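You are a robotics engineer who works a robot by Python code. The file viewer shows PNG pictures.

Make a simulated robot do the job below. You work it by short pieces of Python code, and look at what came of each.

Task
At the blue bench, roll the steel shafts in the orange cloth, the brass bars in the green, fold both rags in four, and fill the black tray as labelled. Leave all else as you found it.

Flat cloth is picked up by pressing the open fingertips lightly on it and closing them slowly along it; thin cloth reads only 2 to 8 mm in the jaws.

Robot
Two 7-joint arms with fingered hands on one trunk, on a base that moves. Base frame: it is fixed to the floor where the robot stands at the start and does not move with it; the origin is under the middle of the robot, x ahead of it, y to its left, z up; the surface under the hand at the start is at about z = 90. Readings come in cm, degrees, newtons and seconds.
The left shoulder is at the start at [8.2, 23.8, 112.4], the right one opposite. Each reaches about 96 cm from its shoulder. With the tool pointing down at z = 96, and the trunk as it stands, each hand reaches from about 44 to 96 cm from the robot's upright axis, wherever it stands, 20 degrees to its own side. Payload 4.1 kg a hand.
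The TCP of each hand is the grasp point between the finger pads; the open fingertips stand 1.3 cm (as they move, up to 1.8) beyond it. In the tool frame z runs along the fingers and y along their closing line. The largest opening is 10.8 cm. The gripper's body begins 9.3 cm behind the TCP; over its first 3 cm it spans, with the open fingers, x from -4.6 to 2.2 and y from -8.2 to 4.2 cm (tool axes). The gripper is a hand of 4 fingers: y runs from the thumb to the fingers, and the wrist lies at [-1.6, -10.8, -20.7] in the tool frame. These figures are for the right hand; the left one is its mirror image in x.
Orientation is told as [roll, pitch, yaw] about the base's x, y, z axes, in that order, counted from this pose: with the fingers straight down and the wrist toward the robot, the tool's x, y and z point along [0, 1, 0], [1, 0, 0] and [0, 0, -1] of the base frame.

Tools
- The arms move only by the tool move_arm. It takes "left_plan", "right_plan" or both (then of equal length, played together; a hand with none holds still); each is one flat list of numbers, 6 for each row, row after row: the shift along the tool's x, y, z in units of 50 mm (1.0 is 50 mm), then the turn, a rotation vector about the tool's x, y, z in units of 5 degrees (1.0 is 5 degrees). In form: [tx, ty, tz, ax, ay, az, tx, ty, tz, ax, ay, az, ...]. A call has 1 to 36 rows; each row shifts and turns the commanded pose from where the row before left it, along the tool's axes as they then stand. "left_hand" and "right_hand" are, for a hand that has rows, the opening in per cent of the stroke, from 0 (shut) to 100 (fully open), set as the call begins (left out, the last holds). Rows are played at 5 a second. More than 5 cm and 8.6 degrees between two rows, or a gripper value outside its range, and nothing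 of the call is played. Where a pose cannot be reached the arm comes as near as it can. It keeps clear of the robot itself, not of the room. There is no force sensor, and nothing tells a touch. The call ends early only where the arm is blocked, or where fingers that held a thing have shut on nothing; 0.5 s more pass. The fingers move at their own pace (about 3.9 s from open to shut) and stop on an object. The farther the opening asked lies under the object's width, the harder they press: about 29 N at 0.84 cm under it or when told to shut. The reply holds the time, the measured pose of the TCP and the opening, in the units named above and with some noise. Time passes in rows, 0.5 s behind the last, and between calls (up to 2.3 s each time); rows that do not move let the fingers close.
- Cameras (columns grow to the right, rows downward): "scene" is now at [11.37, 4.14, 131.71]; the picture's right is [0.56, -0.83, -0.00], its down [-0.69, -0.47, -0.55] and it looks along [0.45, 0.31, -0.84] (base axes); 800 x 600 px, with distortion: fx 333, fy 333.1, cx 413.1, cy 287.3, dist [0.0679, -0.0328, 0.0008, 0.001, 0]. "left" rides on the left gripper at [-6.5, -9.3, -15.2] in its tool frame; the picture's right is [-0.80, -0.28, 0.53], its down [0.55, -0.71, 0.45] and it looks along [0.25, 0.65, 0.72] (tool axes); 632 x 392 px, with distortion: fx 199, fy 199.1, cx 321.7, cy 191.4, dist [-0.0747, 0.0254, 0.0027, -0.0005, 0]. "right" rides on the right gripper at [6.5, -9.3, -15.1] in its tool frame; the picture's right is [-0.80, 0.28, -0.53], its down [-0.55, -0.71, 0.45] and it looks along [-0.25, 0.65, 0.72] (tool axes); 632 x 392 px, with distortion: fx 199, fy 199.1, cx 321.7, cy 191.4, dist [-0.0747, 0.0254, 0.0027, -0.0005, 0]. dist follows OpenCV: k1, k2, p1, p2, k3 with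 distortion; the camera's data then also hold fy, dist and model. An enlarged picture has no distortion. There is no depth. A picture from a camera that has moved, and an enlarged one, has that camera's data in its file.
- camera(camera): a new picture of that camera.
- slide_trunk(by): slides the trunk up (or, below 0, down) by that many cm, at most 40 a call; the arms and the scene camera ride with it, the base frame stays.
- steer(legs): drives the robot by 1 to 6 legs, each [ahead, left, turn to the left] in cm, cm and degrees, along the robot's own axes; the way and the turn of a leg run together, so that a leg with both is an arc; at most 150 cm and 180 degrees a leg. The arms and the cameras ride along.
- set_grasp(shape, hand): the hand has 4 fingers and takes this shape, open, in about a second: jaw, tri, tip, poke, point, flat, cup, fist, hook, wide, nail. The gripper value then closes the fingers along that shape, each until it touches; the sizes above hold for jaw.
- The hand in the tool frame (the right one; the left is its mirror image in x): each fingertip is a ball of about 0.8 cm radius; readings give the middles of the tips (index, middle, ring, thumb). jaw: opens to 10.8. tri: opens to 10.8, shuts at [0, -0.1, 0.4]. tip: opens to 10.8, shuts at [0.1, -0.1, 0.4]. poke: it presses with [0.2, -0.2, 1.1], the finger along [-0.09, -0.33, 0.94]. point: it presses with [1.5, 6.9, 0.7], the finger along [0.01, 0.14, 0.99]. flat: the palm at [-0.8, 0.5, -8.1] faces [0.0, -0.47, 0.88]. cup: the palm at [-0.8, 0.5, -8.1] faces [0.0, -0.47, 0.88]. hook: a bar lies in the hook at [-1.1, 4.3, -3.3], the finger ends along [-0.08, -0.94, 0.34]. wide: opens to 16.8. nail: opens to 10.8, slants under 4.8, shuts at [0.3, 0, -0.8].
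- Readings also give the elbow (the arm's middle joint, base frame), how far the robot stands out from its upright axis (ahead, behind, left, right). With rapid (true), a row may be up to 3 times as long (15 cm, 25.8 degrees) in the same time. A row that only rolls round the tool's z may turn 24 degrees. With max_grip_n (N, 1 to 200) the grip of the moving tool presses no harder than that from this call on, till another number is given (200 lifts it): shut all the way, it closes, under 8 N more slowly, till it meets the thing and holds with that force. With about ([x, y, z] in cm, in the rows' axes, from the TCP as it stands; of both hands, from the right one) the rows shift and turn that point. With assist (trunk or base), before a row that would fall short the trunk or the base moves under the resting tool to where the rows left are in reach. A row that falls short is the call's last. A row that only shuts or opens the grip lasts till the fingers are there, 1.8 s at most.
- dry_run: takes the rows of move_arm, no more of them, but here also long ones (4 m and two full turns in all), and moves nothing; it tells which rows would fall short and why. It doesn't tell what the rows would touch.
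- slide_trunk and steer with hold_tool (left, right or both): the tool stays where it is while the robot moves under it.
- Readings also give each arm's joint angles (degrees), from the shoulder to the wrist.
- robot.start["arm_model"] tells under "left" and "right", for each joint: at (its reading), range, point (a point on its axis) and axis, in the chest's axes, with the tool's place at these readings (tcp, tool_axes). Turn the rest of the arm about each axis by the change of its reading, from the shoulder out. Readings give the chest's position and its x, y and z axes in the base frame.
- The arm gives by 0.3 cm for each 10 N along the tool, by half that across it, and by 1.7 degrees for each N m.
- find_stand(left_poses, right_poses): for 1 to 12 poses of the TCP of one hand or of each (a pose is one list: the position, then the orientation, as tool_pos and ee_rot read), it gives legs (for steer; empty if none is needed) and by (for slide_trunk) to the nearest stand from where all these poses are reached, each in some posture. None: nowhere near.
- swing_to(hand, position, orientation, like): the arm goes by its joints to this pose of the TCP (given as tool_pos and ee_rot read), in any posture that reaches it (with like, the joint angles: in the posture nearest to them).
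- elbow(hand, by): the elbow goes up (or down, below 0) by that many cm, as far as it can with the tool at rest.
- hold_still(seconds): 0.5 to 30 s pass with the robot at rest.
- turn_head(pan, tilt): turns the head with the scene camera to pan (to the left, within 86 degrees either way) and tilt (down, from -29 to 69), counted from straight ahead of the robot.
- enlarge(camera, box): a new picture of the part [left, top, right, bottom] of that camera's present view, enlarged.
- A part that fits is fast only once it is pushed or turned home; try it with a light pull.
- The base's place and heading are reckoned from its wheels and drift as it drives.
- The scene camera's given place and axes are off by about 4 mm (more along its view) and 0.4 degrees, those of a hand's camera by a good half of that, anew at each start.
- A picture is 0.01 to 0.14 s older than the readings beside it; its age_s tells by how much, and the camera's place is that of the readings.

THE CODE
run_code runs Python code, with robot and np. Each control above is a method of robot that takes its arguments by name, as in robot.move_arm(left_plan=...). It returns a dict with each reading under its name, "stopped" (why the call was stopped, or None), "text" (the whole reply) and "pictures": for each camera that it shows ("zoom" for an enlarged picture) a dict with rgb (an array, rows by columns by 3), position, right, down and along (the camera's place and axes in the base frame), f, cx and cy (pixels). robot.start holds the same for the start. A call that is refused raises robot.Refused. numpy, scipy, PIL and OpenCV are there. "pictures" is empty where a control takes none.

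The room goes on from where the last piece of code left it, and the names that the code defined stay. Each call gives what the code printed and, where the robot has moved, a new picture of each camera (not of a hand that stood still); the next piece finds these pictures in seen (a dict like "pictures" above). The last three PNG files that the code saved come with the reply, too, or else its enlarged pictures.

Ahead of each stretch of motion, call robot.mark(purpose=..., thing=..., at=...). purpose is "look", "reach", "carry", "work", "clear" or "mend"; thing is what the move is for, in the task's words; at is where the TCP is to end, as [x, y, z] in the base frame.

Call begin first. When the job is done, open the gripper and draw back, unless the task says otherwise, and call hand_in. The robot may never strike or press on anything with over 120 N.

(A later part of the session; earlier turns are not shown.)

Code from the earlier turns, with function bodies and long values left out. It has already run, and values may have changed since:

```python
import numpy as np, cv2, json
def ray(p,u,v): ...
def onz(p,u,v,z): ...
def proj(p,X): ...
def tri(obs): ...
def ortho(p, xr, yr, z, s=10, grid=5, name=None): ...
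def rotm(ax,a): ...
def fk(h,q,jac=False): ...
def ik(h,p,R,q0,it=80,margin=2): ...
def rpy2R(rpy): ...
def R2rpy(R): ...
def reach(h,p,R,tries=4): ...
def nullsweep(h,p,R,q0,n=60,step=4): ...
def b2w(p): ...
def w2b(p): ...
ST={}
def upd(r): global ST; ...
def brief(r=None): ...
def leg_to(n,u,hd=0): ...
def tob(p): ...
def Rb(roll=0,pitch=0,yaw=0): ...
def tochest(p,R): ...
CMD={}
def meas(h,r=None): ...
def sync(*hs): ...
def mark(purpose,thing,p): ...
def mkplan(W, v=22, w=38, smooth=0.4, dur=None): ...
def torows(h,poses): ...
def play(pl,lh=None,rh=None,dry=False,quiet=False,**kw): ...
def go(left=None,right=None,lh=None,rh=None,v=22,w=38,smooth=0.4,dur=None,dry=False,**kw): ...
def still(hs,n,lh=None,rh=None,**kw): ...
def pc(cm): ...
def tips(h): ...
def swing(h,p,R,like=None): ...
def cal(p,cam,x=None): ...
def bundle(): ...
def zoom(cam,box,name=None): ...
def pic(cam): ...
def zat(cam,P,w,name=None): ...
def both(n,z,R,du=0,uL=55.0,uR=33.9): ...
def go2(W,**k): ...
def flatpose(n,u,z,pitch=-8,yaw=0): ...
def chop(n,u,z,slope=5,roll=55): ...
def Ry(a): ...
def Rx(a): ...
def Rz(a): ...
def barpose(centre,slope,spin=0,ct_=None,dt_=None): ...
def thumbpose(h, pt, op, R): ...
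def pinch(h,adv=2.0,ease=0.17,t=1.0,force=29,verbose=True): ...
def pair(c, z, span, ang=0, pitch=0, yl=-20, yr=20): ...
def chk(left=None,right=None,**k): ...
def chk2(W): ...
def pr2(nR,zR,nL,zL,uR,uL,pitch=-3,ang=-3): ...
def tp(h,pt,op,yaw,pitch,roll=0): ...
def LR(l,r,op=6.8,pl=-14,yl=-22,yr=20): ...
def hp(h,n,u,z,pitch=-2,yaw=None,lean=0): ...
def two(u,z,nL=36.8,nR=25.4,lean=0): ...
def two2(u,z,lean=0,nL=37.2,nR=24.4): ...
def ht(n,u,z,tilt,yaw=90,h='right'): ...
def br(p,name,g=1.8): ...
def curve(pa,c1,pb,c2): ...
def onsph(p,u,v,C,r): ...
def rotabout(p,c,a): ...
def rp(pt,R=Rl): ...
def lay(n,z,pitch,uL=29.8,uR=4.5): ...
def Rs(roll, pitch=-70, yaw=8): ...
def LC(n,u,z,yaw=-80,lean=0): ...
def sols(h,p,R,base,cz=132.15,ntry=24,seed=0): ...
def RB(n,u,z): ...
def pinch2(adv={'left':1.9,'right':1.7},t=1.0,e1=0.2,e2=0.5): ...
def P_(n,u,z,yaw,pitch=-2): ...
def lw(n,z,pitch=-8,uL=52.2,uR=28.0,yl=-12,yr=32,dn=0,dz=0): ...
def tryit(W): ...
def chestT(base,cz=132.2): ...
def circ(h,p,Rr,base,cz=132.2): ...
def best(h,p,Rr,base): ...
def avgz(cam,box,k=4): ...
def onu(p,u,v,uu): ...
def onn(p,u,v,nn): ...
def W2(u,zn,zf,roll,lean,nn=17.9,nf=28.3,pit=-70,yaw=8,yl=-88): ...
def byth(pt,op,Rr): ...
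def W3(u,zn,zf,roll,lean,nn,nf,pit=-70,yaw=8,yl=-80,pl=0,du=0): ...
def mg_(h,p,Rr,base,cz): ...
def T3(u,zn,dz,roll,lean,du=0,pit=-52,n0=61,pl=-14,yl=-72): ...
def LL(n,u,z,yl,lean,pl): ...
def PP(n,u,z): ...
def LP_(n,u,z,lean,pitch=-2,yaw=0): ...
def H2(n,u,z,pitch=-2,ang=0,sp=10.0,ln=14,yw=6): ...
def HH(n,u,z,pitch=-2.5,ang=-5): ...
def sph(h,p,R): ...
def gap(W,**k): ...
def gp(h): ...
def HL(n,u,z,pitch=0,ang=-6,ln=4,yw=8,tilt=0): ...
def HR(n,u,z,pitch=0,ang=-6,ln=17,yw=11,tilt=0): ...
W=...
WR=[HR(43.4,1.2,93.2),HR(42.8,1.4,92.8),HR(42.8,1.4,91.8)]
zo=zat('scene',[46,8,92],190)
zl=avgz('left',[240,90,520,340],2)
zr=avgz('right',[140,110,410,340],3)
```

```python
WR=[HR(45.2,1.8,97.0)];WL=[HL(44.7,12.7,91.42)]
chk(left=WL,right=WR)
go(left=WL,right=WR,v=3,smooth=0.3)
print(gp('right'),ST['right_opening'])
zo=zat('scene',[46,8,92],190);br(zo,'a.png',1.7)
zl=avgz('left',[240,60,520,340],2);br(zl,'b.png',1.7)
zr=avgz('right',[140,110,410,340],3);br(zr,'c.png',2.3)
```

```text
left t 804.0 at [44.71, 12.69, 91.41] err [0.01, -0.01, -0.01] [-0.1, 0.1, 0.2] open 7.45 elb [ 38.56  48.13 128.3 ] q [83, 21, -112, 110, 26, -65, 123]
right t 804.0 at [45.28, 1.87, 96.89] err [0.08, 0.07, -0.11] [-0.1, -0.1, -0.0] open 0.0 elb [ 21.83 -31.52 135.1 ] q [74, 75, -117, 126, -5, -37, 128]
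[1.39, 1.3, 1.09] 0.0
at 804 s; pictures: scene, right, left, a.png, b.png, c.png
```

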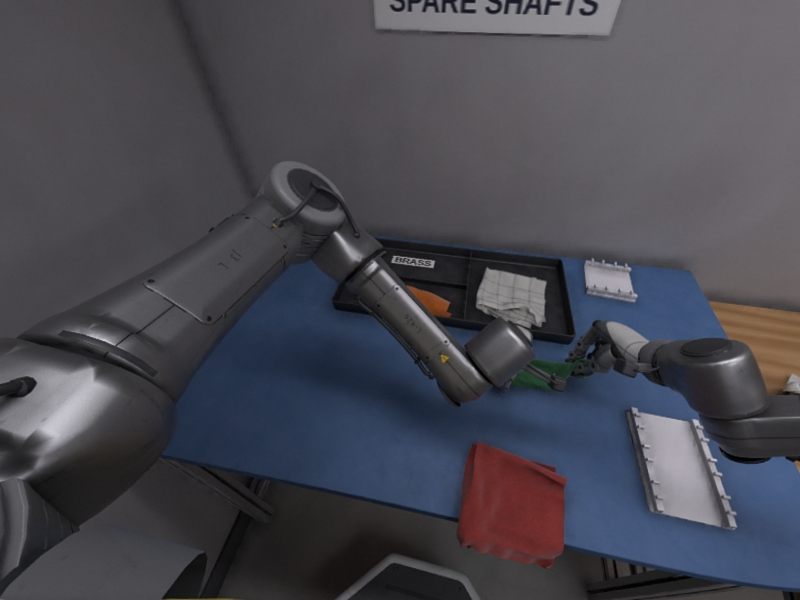

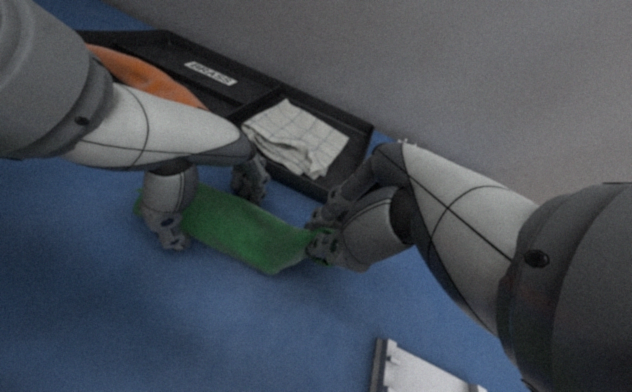

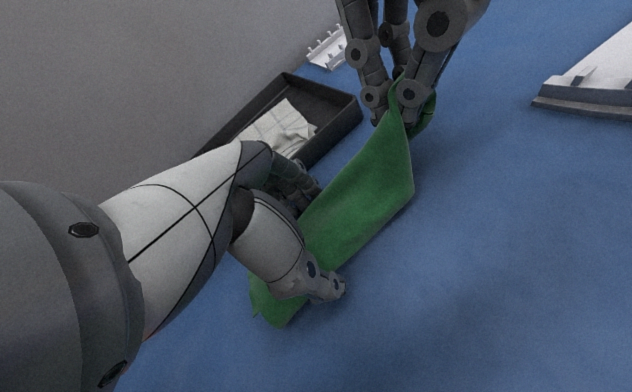

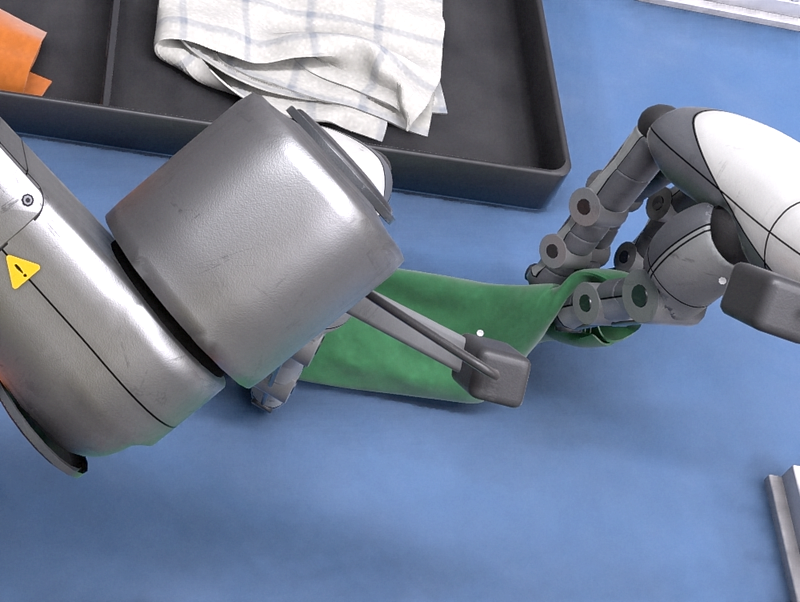

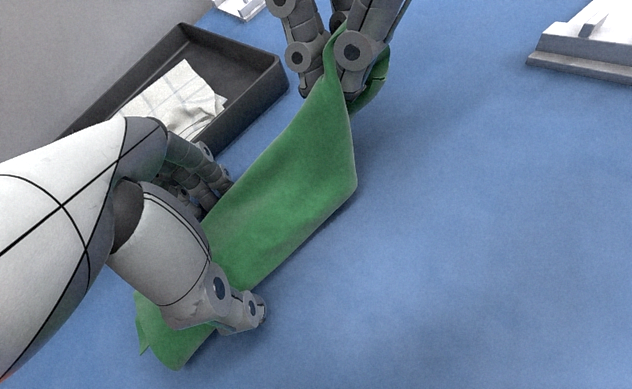

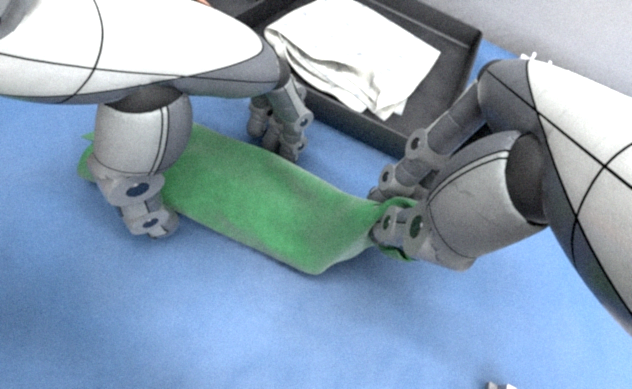

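```python
print('bar end',tri([(zl,355,188),(zr,316,272)]))
print('near side')
curve(zo,[(470,403),(420,397),(360,389),(315,381)],zl,[(355,193),(305,238),(255,288),(245,291)])
curve(zr,[(300,270),(250,246),(200,222),(180,211)],zl,[(355,193),(305,238),(255,288),(245,291)])
print('far side')
curve(zr,[(345,192),(300,165),(250,143)],zl,[(320,85),(285,133),(240,178),(205,220)])
curve(zo,[(520,285),(460,279),(410,271)],zl,[(320,85),(285,133),(240,178),(205,220)])
```

```text
bar end (array([42.13,  4.53, 90.43]), [0.01, 0.01])
near side
(470, 403) [355. 193.] [41.3  5.1 91.6] [0.03, 0.03]
(420, 397) [330. 216.] [41.9  7.  90.3] [0.01, 0.01]
(360, 389) [300. 243.] [42.1  9.6 89.8] [0.0, 0.0]
(315, 381) [273. 270.] [41.4 12.  90.9] [0.0, 0.0]
(300, 270) [349. 199.] [41.7  5.5 90.9] [0.01, 0.01]
(250, 246) [308. 235.] [41.4  8.9 91.3] [0.01, 0.01]
(200, 222) [266. 277.] [41.6 12.8 90.3] [0.01, 0.01]
(180, 211) [248. 290.] [41.5 14.  90.9] [0.0, 0.0]
far side
(345, 192) [294. 121.] [45.3  5.1 95.6] [0.0, 0.0]
(300, 165) [246. 172.] [47.1  9.  93.2] [0.01, 0.01]
(250, 143) [207. 218.] [47.9 13.7 91.4] [0.01, 0.01]
(520, 285) [309. 101.] [45.   3.9 96.4] [0.01, 0.01]
(460, 279) [280. 138.] [45.9  6.1 94.7] [0.0, 0.0]
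(410, 271) [256. 162.] [46.4  8.1 94. ] [0.02, 0.02]
at 804 s; pictures: none, as the robot has not moved
```

```python
WR=[HR(45.0,2.0,99.0)]
chk(right=WR)
go(right=WR,v=3,smooth=0.3)
print(gp('right'),ST['right_opening'])
zo=zat('scene',[46,8,93],190);br(zo,'a.png',1.7)
zl=avgz('left',[240,40,520,340],2);br(zl,'b.png',1.7)
zr=avgz('right',[140,130,410,360],3);br(zr,'c.png',2.3)
```

```text
right t 805.6 at [45.02, 2.1, 98.91] err [0.02, 0.1, -0.09] [-0.1, -0.1, -0.0] open 0.0 elb [ 21.36 -31.69 136.5 ] q [76, 76, -118, 129, -2, -38, 126]
[1.4, 1.3, 1.09] 0.0
at 806 s; pictures: scene, right, a.png, b.png, c.png
```

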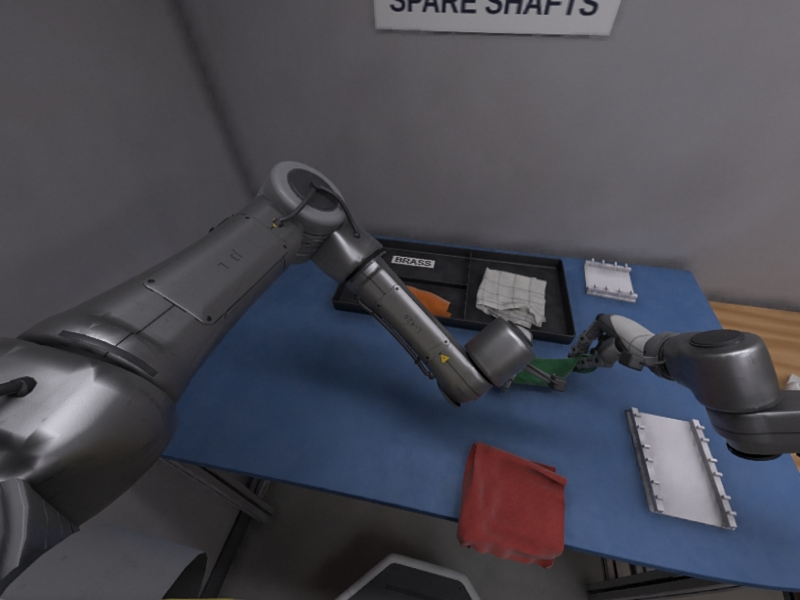

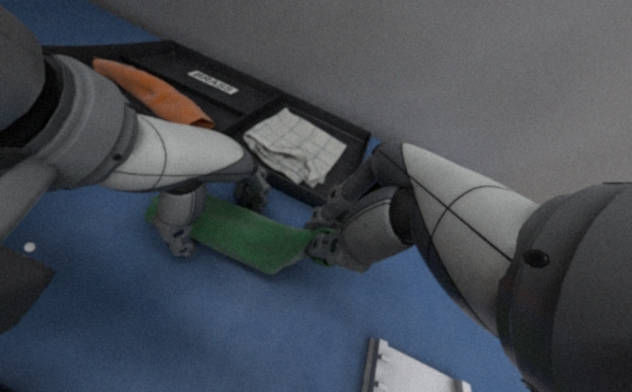

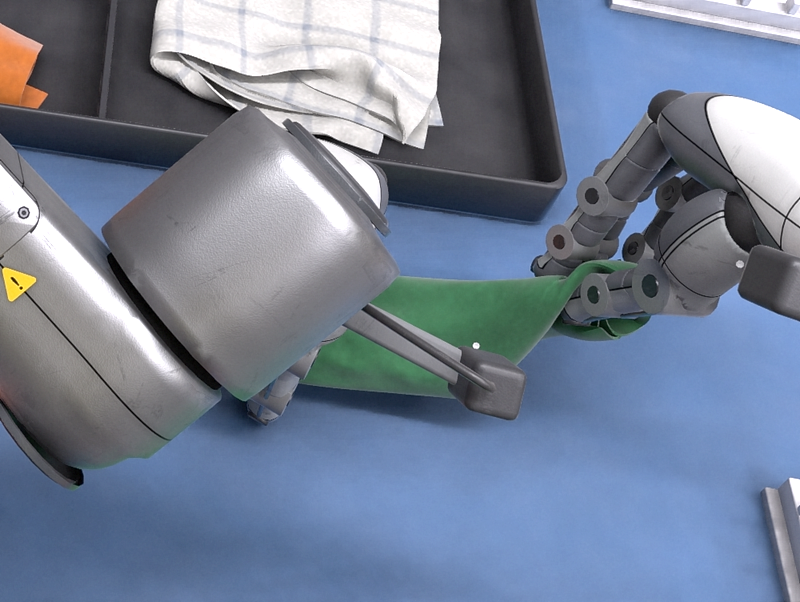

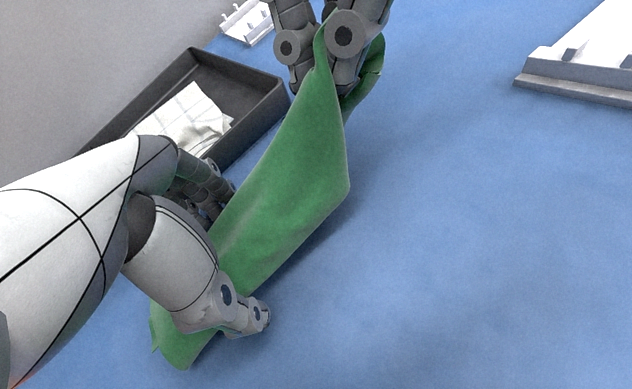

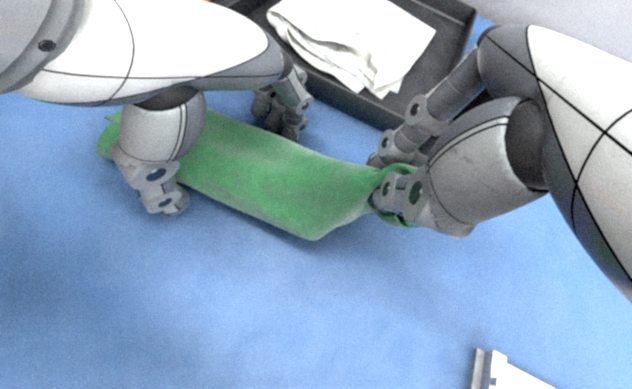

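```python
print('bar end',tri([(zl,348,189),(zr,314,238)]))
curve(zo,[(450,397),(400,394),(350,390),(310,385)],zl,[(348,194),(300,243),(255,290),(248,296)])
curve(zr,[(300,236),(250,214),(200,192),(180,182)],zl,[(348,194),(300,243),(255,290),(248,296)])
print('far');curve(zr,[(345,162),(300,145),(250,125)],zl,[(305,80),(280,135),(245,185),(210,228)])
print(np.round(tips('left'),1).tolist())
```

```text
bar end (array([41.77,  4.84, 92.85]), [0.02, 0.02])
(450, 397) [337. 205.] [42.   5.8 91.8] [0.01, 0.01]
(400, 394) [315. 227.] [42.7  7.6 90.1] [0.01, 0.01]
(350, 390) [295. 248.] [43.1  9.7 89. ] [0.01, 0.01]
(310, 385) [275. 269.] [42.4 11.9 90. ] [0.0, 0.0]
(300, 236) [342. 200.] [41.4  5.7 93. ] [0.0, 0.0]
(250, 214) [301. 242.] [41.3  9.2 92.6] [0.0, 0.0]
(200, 192) [260. 285.] [41.3 13.  91.9] [0.0, 0.0]
(180, 182) [248. 296.] [40.8 13.8 93.1] [0.14, 0.14]
far
(345, 162) [289. 115.] [44.6  5.1 98. ] [0.0, 0.0]
(300, 145) [252. 174.] [45.8  8.6 95.4] [0.01, 0.01]
(250, 125) [214. 223.] [46.3 12.8 93.8] [0.01, 0.01]
[[48.8, 10.7, 91.0], [49.1, 12.5, 90.9], [49.8, 14.4, 91.1], [40.6, 14.2, 91.1]]
at 806 s; pictures: none, as the robot has not moved
```

```python
WL=[HL(44.1,12.6,91.4),HL(44.0,12.6,91.4)]
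chk(left=WL)
mark('reach','green roll with the brass bars',WL[-1][0])
go(left=WL,lh=0,dur=[1.3,2.2],smooth=0.2,max_grip_n=29)
print(gp('left'),ST['left_opening'],np.round(tips('left'),1).tolist())
zo=zat('scene',[46,8,93],190);br(zo,'a.png',1.7)
zl=avgz('left',[220,40,520,340],2);br(zl,'b.png',1.7)
zr=avgz('right',[110,130,380,340],3);br(zr,'c.png',2.3)
```

```text
left t 812.5 at [44.02, 12.62, 91.26] err [0.02, 0.02, -0.14] [-0.1, 0.1, 0.2] open 0.48 elb [ 38.43  48.07 128.  ] q [83, 20, -112, 110, 26, -66, 123]
[1.7, 1.42, 1.84] 0.48 [[44.4, 11.6, 90.9], [44.6, 13.6, 91.0], [45.4, 15.2, 91.1], [42.9, 12.8, 91.2]]
at 814 s; pictures: scene, left, a.png, b.png, c.png
```

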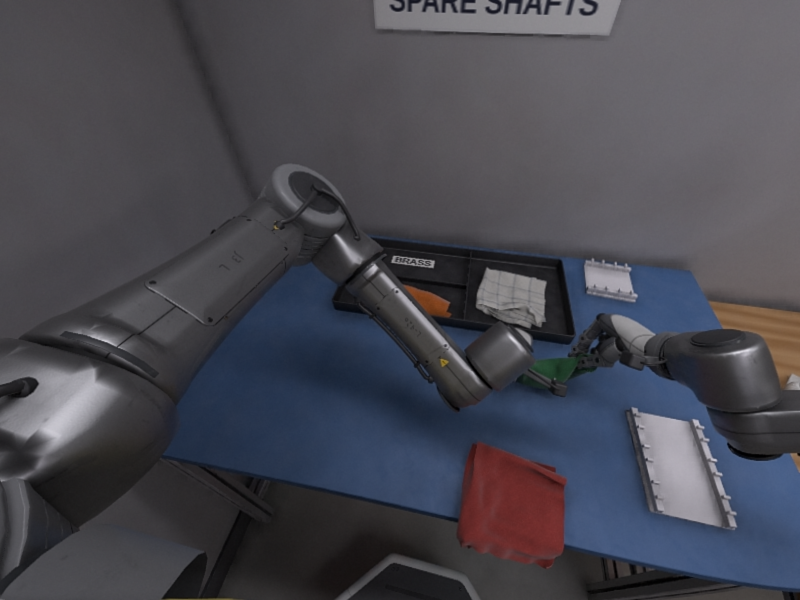

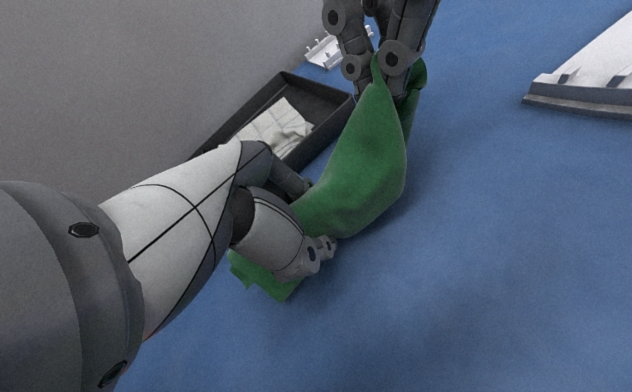

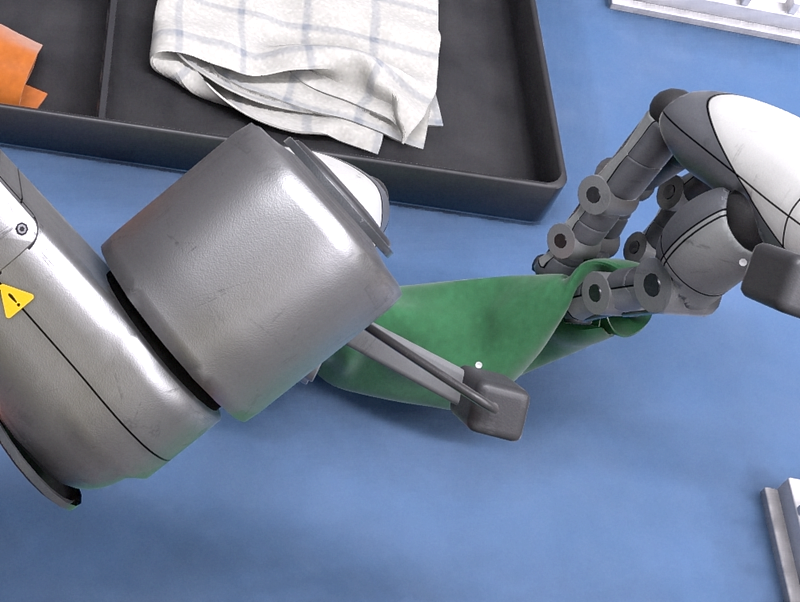

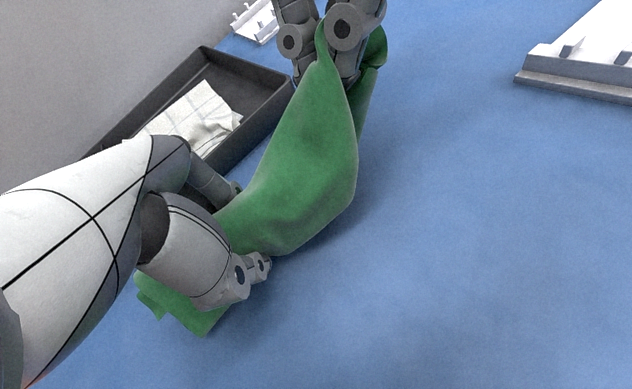

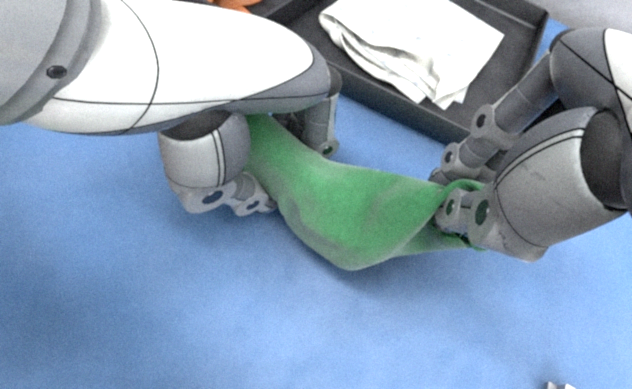

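```python
print('R bar end',tri([(zl,351,200),(zr,349,268)]))
print('L end corner',onn(zl,203,336,41.5),onn(zl,203,336,43),onn(zl,137,278,46),onn(zl,137,278,44.5))
pL,RL_=CMD['left'];pR,RR_=CMD['right']
def CG(n,u,dz,ang=0,pitch=0,dzr=0):
    # rigid move of both hands; (n,u) = place of the left TCP
    Q=Rz(ang)@Ry(pitch);t=np.array([n,u,pL[2]+dz])
    return (t,Q@RL_),(t+Q@(pR-pL)+[0,0,dzr],Q@RR_)
Wc=[CG(44,12.8,2.5),CG(45,14.5,7.5),CG(54,24,8.5,-2,-2),CG(68,37,8.5,-2,-6),CG(74,41.5,7,-2,-8),CG(73,41.5,1,-2,-6)]
tryit(Wc);print(gap(Wc).min());print([np.round(w[1][0],1).tolist() for w in Wc])
```

```text
R bar end (array([40.92,  5.72, 92.84]), [0.02, 0.02])
L end corner [41.5 19.1 91.2] [43.  21.  88.2] [46.  19.9 95.2] [44.5 18.7 96.6]
ok
6.3
[[45.0, 2.2, 101.5], [46.0, 3.9, 106.5], [54.4, 13.4, 107.5], [67.8, 26.4, 107.6], [73.6, 30.9, 106.1], [72.8, 30.9, 100.1]]
at 814 s; pictures: scene
```

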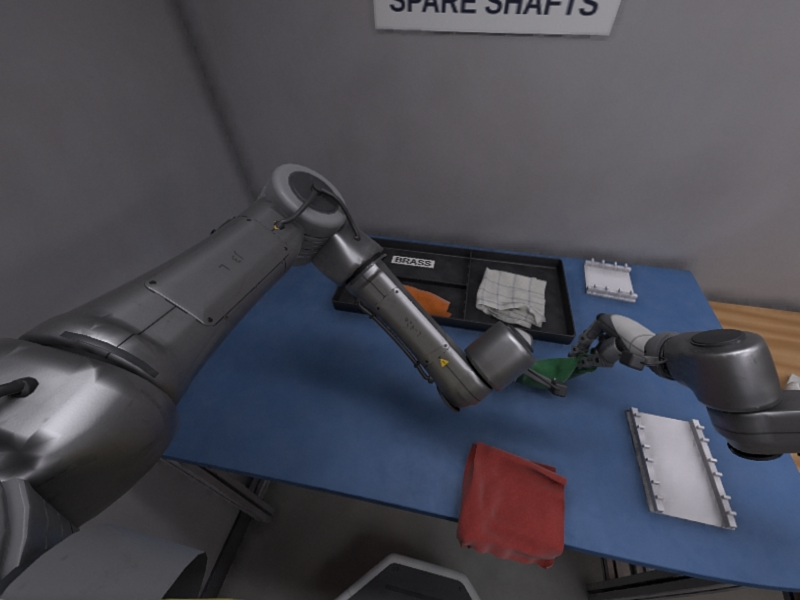

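```python
Wc=[CG(44,12.8,2.5,dzr=-0.4),CG(45,14.5,6.5,dzr=-0.7)]
chk2(Wc)
mark('carry','green roll with the brass bars',Wc[-1][0][0])
go2(Wc,v=[3,6],smooth=0.4)
print(gp('left'),gp('right'))
zo=zat('scene',[46,12,98],220);br(zo,'a.png',1.7)
zl=avgz('left',[200,40,520,360],1);br(zl,'b.png',1.7)
zr=avgz('right',[110,130,380,340],2);br(zr,'c.png',2.3)
```

```text
left t 816.5 at [45.01, 14.5, 97.88] err [0.01, -0.0, -0.02] [-0.1, 0.1, 0.2] open 0.14 elb [ 38.77  50.79 133.3 ] q [88, 27, -109, 118, 31, -67, 120]
right t 816.5 at [45.99, 3.93, 104.83] err [-0.01, 0.03, 0.03] [-0.0, -0.0, -0.0] open 0.0 elb [ 21.76 -30.77 141.  ] q [87, 77, -120, 134, 8, -39, 123]
[1.92, 1.48, 2.03] [1.43, 1.38, 1.17]
at 817 s; pictures: scene, right, left, a.png, b.png, c.png
```

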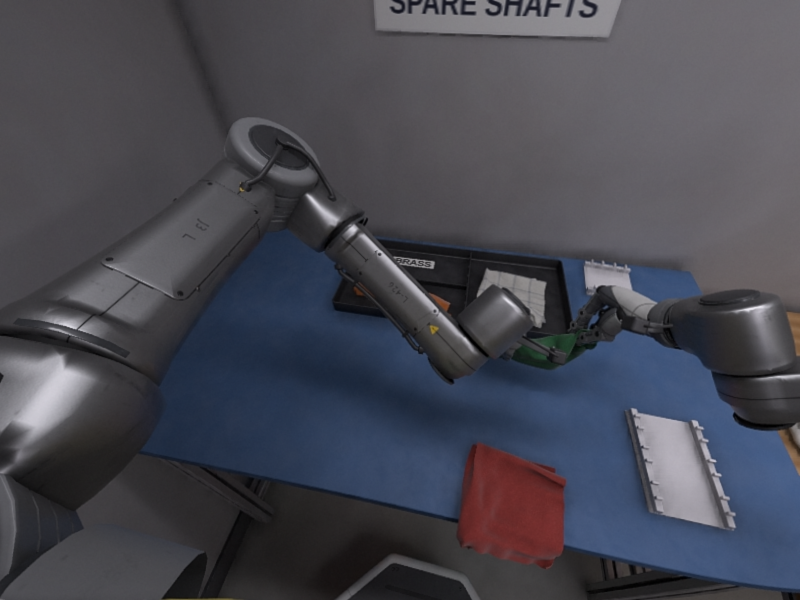

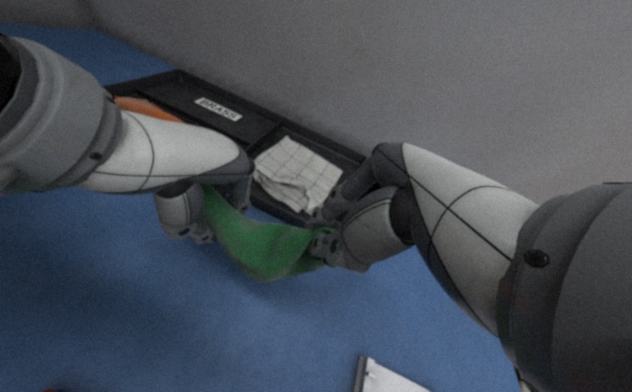

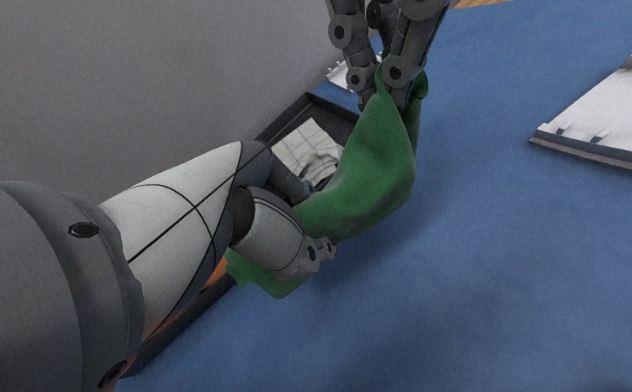

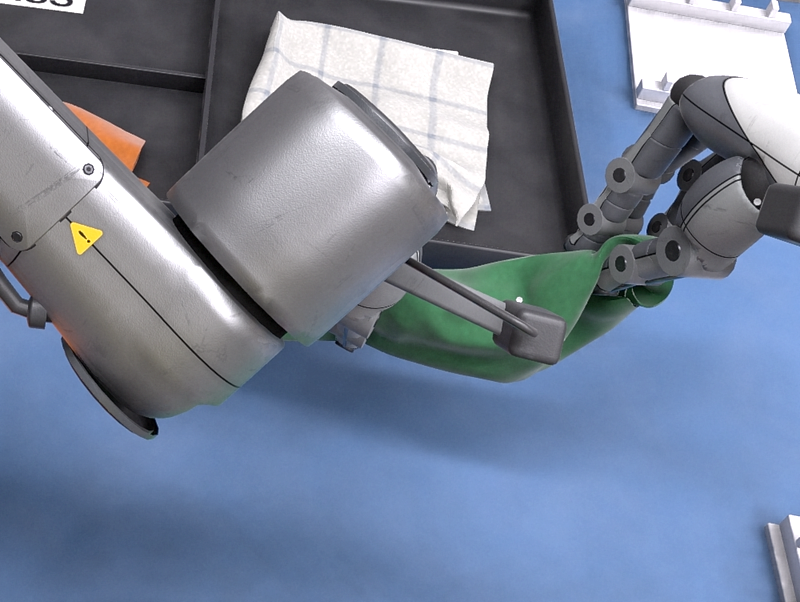

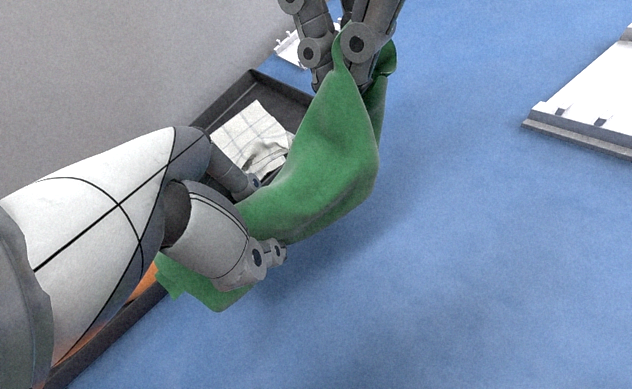

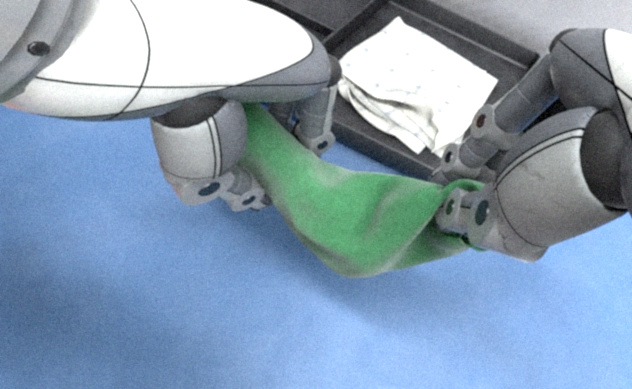

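```python
Wc=[CG(53,23,7.4,0,-1,-0.7),CG(68,37.5,7.4,0,-3,-0.7),CG(73.3,41.8,5.5,0,-3,-0.7),CG(73.3,41.8,0.5,0,-1,-0.7)]
chk2(Wc)
mark('carry','green roll with the brass bars',Wc[-1][0][0])
go2(Wc,v=[13,15,10,5],smooth=0.7)
print(gp('left'),gp('right'),np.round(tips('left'),1).tolist())
zo=zat('scene',[72,39,93],190);br(zo,'a.png',1.8)
zl=avgz('left',[200,40,520,360],1);br(zl,'b.png',1.8)
zr=avgz('right',[110,110,400,340],2);br(zr,'c.png',2.4)
```

```text
left t 823.0 at [73.26, 41.81, 91.95] err [-0.04, 0.01, 0.05] [-0.0, -0.2, 0.1] open 0.0 elb [ 36.63  59.96 131.8 ] q [83, 39, -122, 70, 48, -14, 85]
right t 823.0 at [74.32, 31.57, 98.89] err [0.16, 0.37, 0.07] [0.0, 0.3, 0.3] open 0.0 elb [ 38.72   3.1  133.3 ] q [92, 17, -120, 62, 56, -21, 106]
[2.02, 1.49, 2.05] [1.43, 1.39, 1.17] [[73.7, 40.7, 91.5], [73.6, 42.5, 91.5], [74.6, 44.3, 91.9], [72.0, 42.1, 91.7]]
at 825 s; pictures: scene, right, left, a.png, b.png, c.png
```

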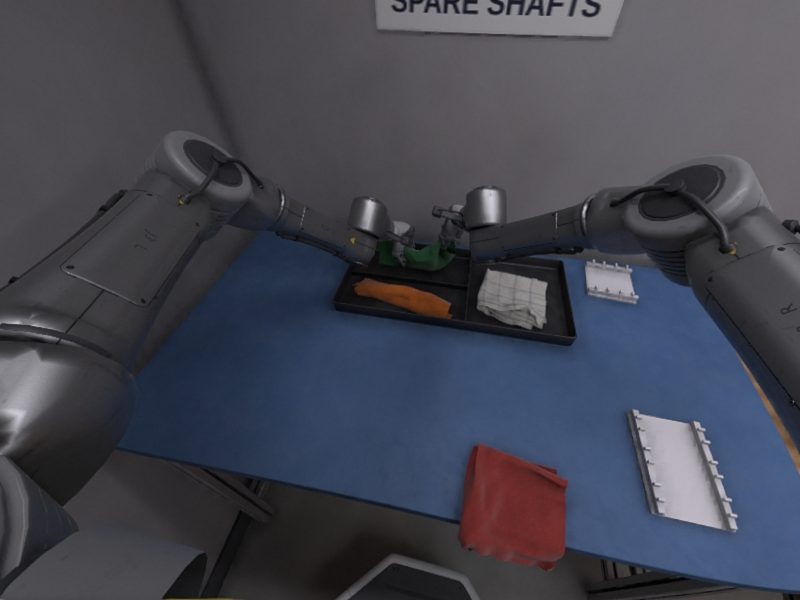

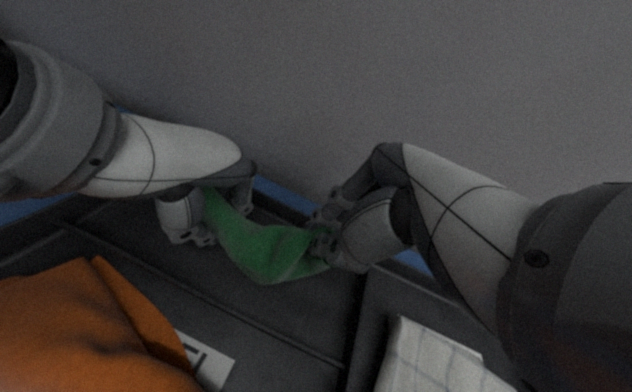

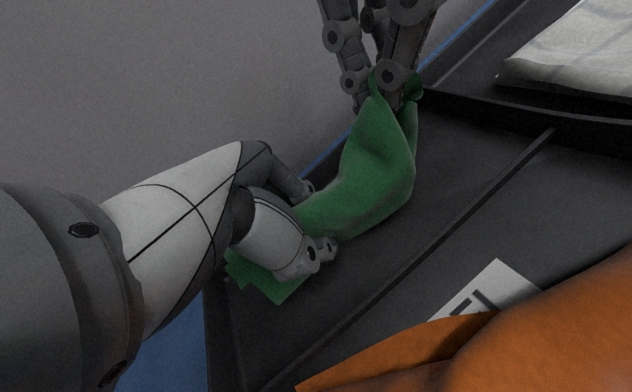

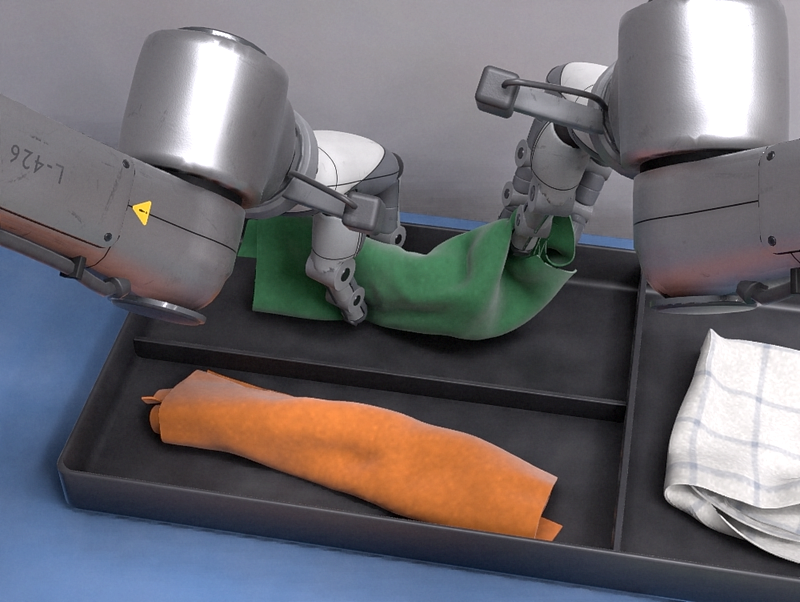

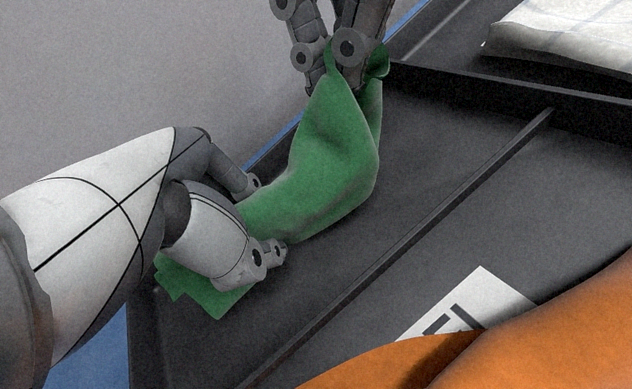

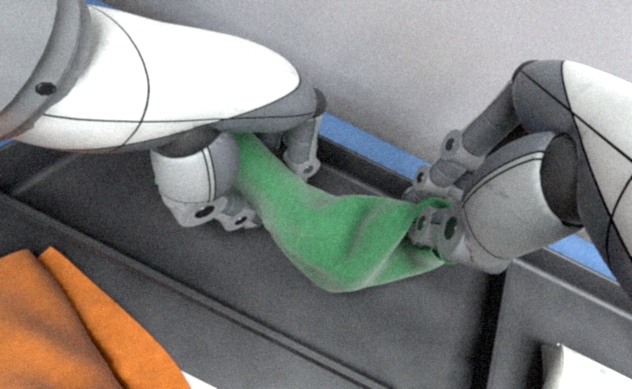

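```python
pl_,Rl=CMD['left'];pr_,Rr=CMD['right']
WL=[(np.array([73.2,41.8,91.7]),Rl),(np.array([73.0,41.8,91.7]),Rl),(np.array([72.9,41.8,91.8]),Rl)]
WR=[(np.array([74.0,31.0,98.0]),Rr),(np.array([73.4,30.0,95.5]),Rr),(np.array([72.8,29.2,92.6]),Rr)]
chk(left=WL,right=WR)
mark('clear','green roll with the brass bars',WL[-1][0])
go(left=WL,right=WR,lh=57,dur=[0.7,1.0,1.0],smooth=0.3)
zo=zat('scene',[72,39,92],170);br(zo,'a.png',1.8)
zl=avgz('left',[200,100,480,360],1);br(zl,'b.png',1.8)
zr=avgz('right',[110,110,400,340],2);br(zr,'c.png',2.4)
```

```text
left t 830.4 at [72.81, 41.78, 91.9] err [-0.09, -0.02, 0.1] [-0.1, -0.1, -0.0] open 6.15 elb [ 36.53  60.31 131.7 ] q [83, 39, -121, 71, 47, -14, 85]
right t 830.4 at [72.77, 29.28, 92.57] err [-0.03, 0.08, -0.03] [0.1, -0.2, 0.3] open 0.0 elb [ 38.26   0.62 127.9 ] q [83, 18, -117, 60, 41, -21, 113]
at 831 s; pictures: scene, right, left, a.png, b.png, c.png
```

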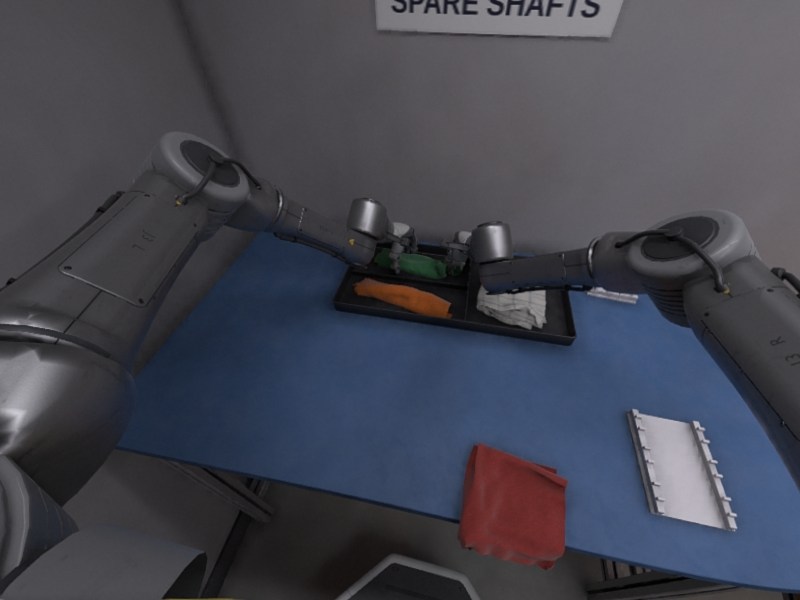

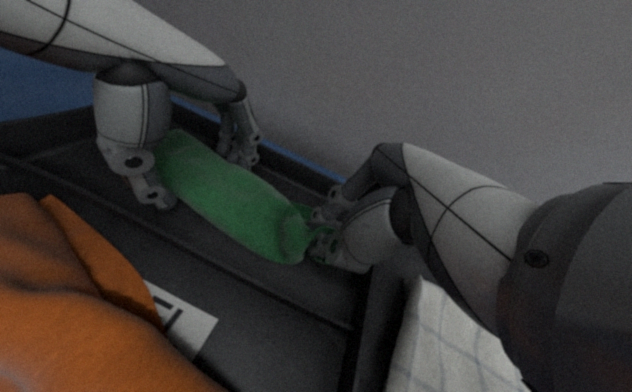

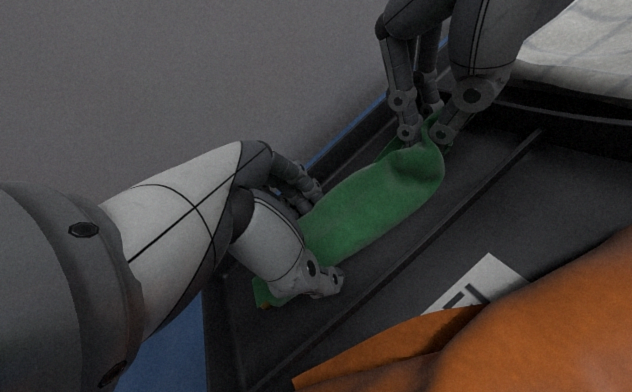

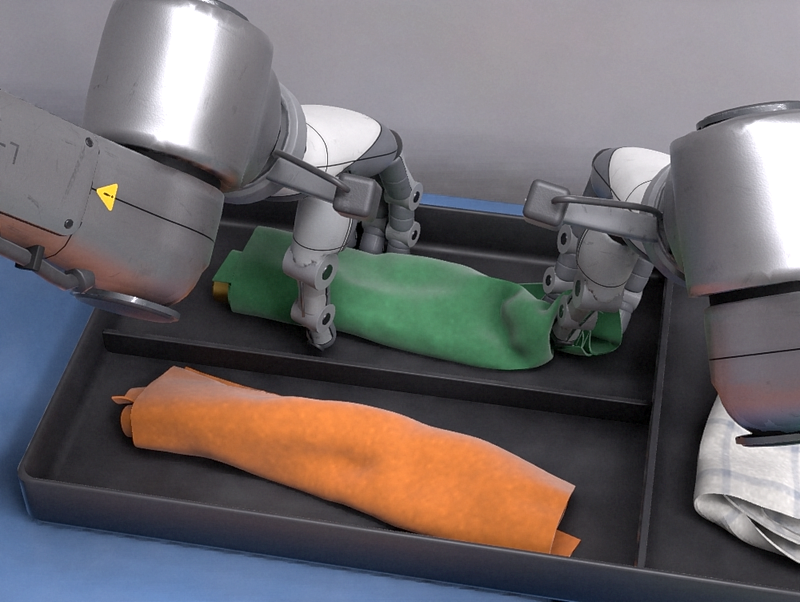

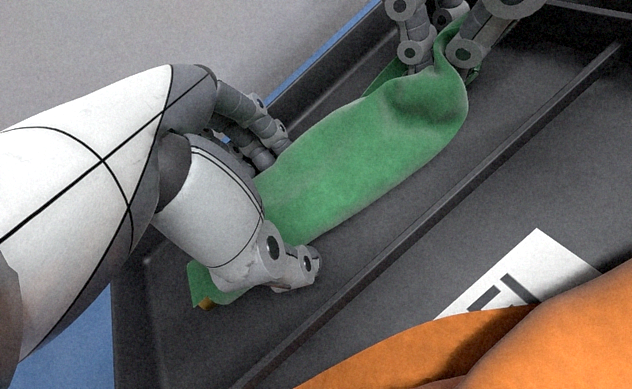

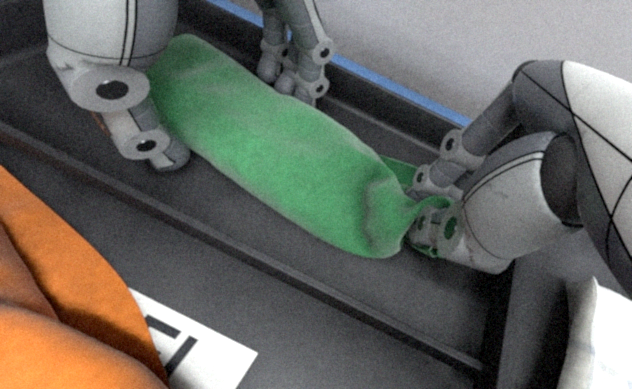

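```python
za=zat('scene',[72,50,91],50);br(za,'a.png',2.0)
zb=avgz('left',[235,262,305,322],5);br(zb,'b.png',2.2)
```

```text
at 831 s; pictures: a.png, b.png
```

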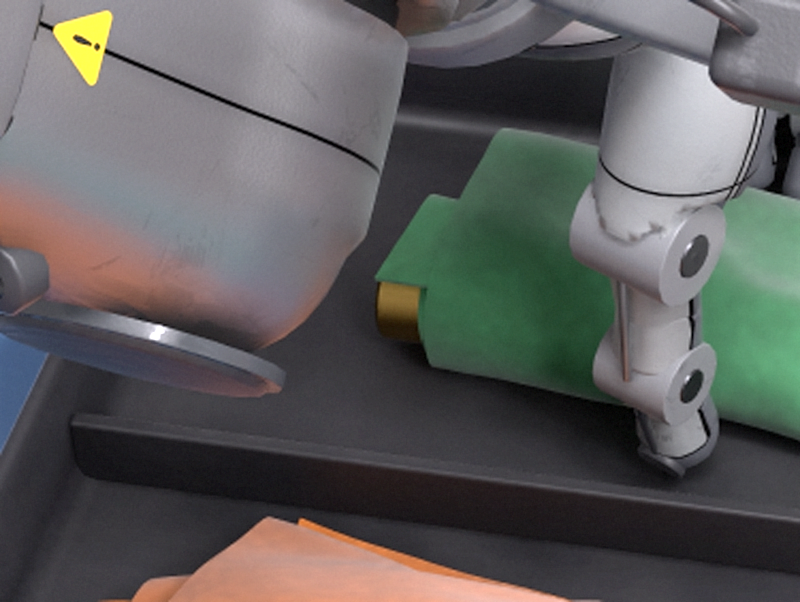

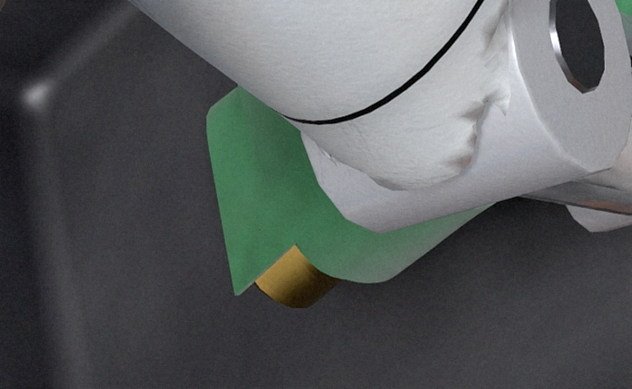

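```python
print('inner corner',tri([(za,376,279),(zb,236,294)]),'inner far',tri([(za,430,196),(zb,208,118)]))
print('notch',tri([(za,424,288),(zb,297,245)]))
print('bar low end',tri([(za,385,338),(zb,297,307)]),onz(za,376,308,91.3),onz(zb,262,293,91.3))
print('outer near',tri([(za,432,367),(zb,375,282)]),'outer far',onz(za,500,129,92.2),onz(za,500,129,93))
print('right bulge',tri([(zo,540,365),(zl,462,130),(zr,385,255)]))
print('left wall',[onz(za,*q,92.7).round(1).tolist() for q in[(75,417)]],onz(zb,35,95,90.4),onz(zb,75,380,90.4))
print('cloth R end',onz(zo,622,330,91.5))
```

```text
inner corner (array([70.68, 49.96, 92.92]), [0.11, 0.11]) inner far (array([72.84, 49.33, 93.48]), [0.08, 0.08])
notch (array([70.69, 48.92, 92.83]), [0.1, 0.1])
bar low end (array([70.59, 49.95, 91.53]), [0.28, 0.28]) [71.39 50.25 91.3 ] [71.49 50.93 91.3 ]
outer near (array([70.31, 48.89, 91.12]), [0.28, 0.28]) outer far [76.65 48.88 92.2 ] [75.72 48.58 93.  ]
right bulge (array([70.12, 30.66, 89.71]), [0.44, 0.64, 0.22])
left wall [[65.5, 54.8, 92.7]] [78.72 55.53 90.4 ] [73.13 55.49 90.4 ]
cloth R end [72.68 26.13 91.5 ]
at 831 s; pictures: none, as the robot has not moved
```

```python
p,Rm=meas('left')
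for nm,a,b in[('IP',(692,385),(306,263)),('MCP',(693,256),(273,247))]:
    X,e=tri([(za,*a),(zl,*b)]);print(nm,np.round(Rm.T@(X-p),2),e)
print(ST['left_fingertips'])
p,Rm=meas('right')
for nm,a,b in[('IP',(463,51),(428,232)),('MCP',(472*0+510,3),(451,226))]:
    X,e=tri([(zl,*a),(zr,*b)]);print(nm,np.round(Rm.T@(X-p),2),e)
pl=pic('left');pr=pic('right')
X,e=tri([(pl,443,134),(pr,323,251)]);print(np.round(Rm.T@(X-p),2),e)
X,e=tri([(pl,474,96),(pr,335,248)]);print(np.round(Rm.T@(X-p),2),e,ST['right_fingertips'])
```

```text
IP [-0.52 -4.8  -1.84] [0.14, 0.14]
MCP [-1.13 -4.99 -5.63] [0.1, 0.1]
[[-0.78, 3.87, 0.4], [0.93, 3.92, 0.39], [2.79, 4.09, 0.16], [0.43, -3.87, 0.32]]
IP [ 0.36 -1.86 -1.24] [0.23, 0.23]
MCP [ 1.11 -3.29 -4.68] [0.1, 0.1]
[-0.19 -1.75 -0.8 ] [0.19, 0.19]
[ 1.18 -3.55 -5.05] [0.03, 0.03] [[0.92, 0.3, 0.47], [-0.69, 0.26, 0.58], [-2.71, 0.04, -0.02], [0.12, -1.13, 0.48]]
at 831 s; pictures: none, as the robot has not moved
```

```python
def TL(pt,op,yaw,lean,pitch):
    Rr=Ry(pitch)@Rx(lean)@Rz(yaw)@Rb();return np.array(pt,float)-Rr@np.array([0.55,-(op/2+0.78),0.28]),Rr
op=8.6
pl_,Rl=CMD['left']
WL=[(np.array([72.6,42.2,96.5]),Rl),TL((71,51.5,96.5),op,-50,-14,-10),TL((71.3,52.0,94),op,-68,-19,-14),TL((71.3,51.9,91.55),op,-68,-19,-14)]
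WP=[TL((71.35,50.3,91.55),op,-68,-25,-17),TL((71.4,47.8,91.55),op,-68,-33,-20)]
try: chk(left=WL+WP);print('ok')
except RuntimeError: pass
G=np.array([[0.55,-5.08,0.28],[0.5,-5.8,-1.95],[0.3,-5.5,-5.7],[-0.9,5.05,0.4],[1,5.05,0.45],[2.8,5.1,0.05],[-6.9,-10.3,-16.2],[1.6,-10.8,-20.7]])
for w in[WL[-1]]+WP: print(np.round(G@w[1].T+w[0],1).tolist())
Wg=[(w,CMD['right']) for w in WL+WP];print(gap(Wg).min())
```

```text
ok
[[71.3, 51.9, 91.6], [70.5, 53.2, 93.3], [69.6, 54.1, 96.8], [72.9, 42.5, 95.2], [74.7, 43.1, 95.3], [76.3, 43.8, 95.9], [59.1, 59.2, 103.9], [65.8, 64.1, 108.7]]
[[71.4, 50.3, 91.6], [70.5, 51.8, 93.1], [69.4, 53.1, 96.5], [72.5, 41.2, 96.2], [74.3, 41.9, 96.4], [75.9, 42.6, 96.9], [58.8, 59.1, 102.4], [65.4, 64.3, 107.1]]
[[71.4, 47.8, 91.6], [70.6, 49.6, 92.9], [69.4, 51.3, 96.0], [71.9, 39.4, 97.4], [73.7, 40.0, 97.6], [75.3, 40.7, 98.1], [58.7, 58.5, 100.5], [65.3, 64.0, 104.8]]
4.6
at 831 s; pictures: scene
```

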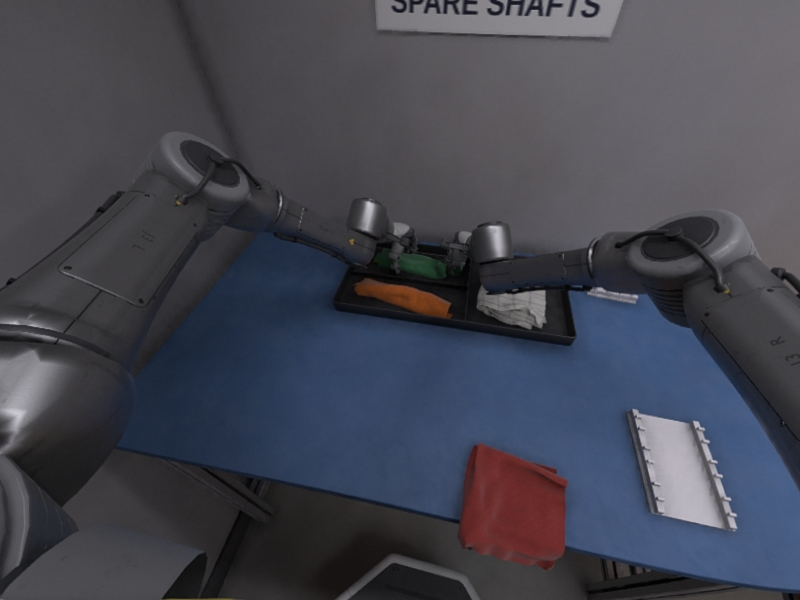

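```python
WL=[(np.array([72.6,42.2,96.5]),Rl),TL((71,51.3,96.5),op,-50,-14,-10),TL((71.3,51.8,94),op,-68,-18,-14),TL((71.3,51.8,91.6),op,-68,-18,-14)]
chk(left=WL)
mark('mend','brass bar',WL[-1][0])
go(left=WL[:1],v=7,smooth=0.3)
go(left=WL[1:],lh=80,v=[12,8,4],smooth=0.3)
print(np.round(tips('left'),1).tolist())
za=zat('scene',[72,45,91],100);br(za,'a.png',2.0)
zb=zat('left',[72,48,91],170);br(zb,'b.png',2.2)
zr=zat('right',[72,44,92],200);br(zr,'c.png',2.4)
```

```text
left t 832.0 at [72.49, 42.16, 96.58] err [-0.11, -0.04, 0.08] [-0.2, -0.0, -0.0] open 6.15 elb [ 36.32  61.   136.3 ] q [89, 42, -125, 77, 49, -14, 86]
left t 836.0 at [72.16, 47.22, 93.7] err [-0.06, 0.01, 0.03] [0.0, -0.3, 0.1] open 8.77 elb [ 34.4   62.55 124.4 ] q [71, 39, -123, 38, 34, 52, 52]
[[73.0, 42.4, 95.1], [74.6, 43.0, 95.3], [76.2, 43.7, 95.9], [71.3, 51.8, 91.6]]
at 836 s; pictures: scene, left, a.png, b.png, c.png
```

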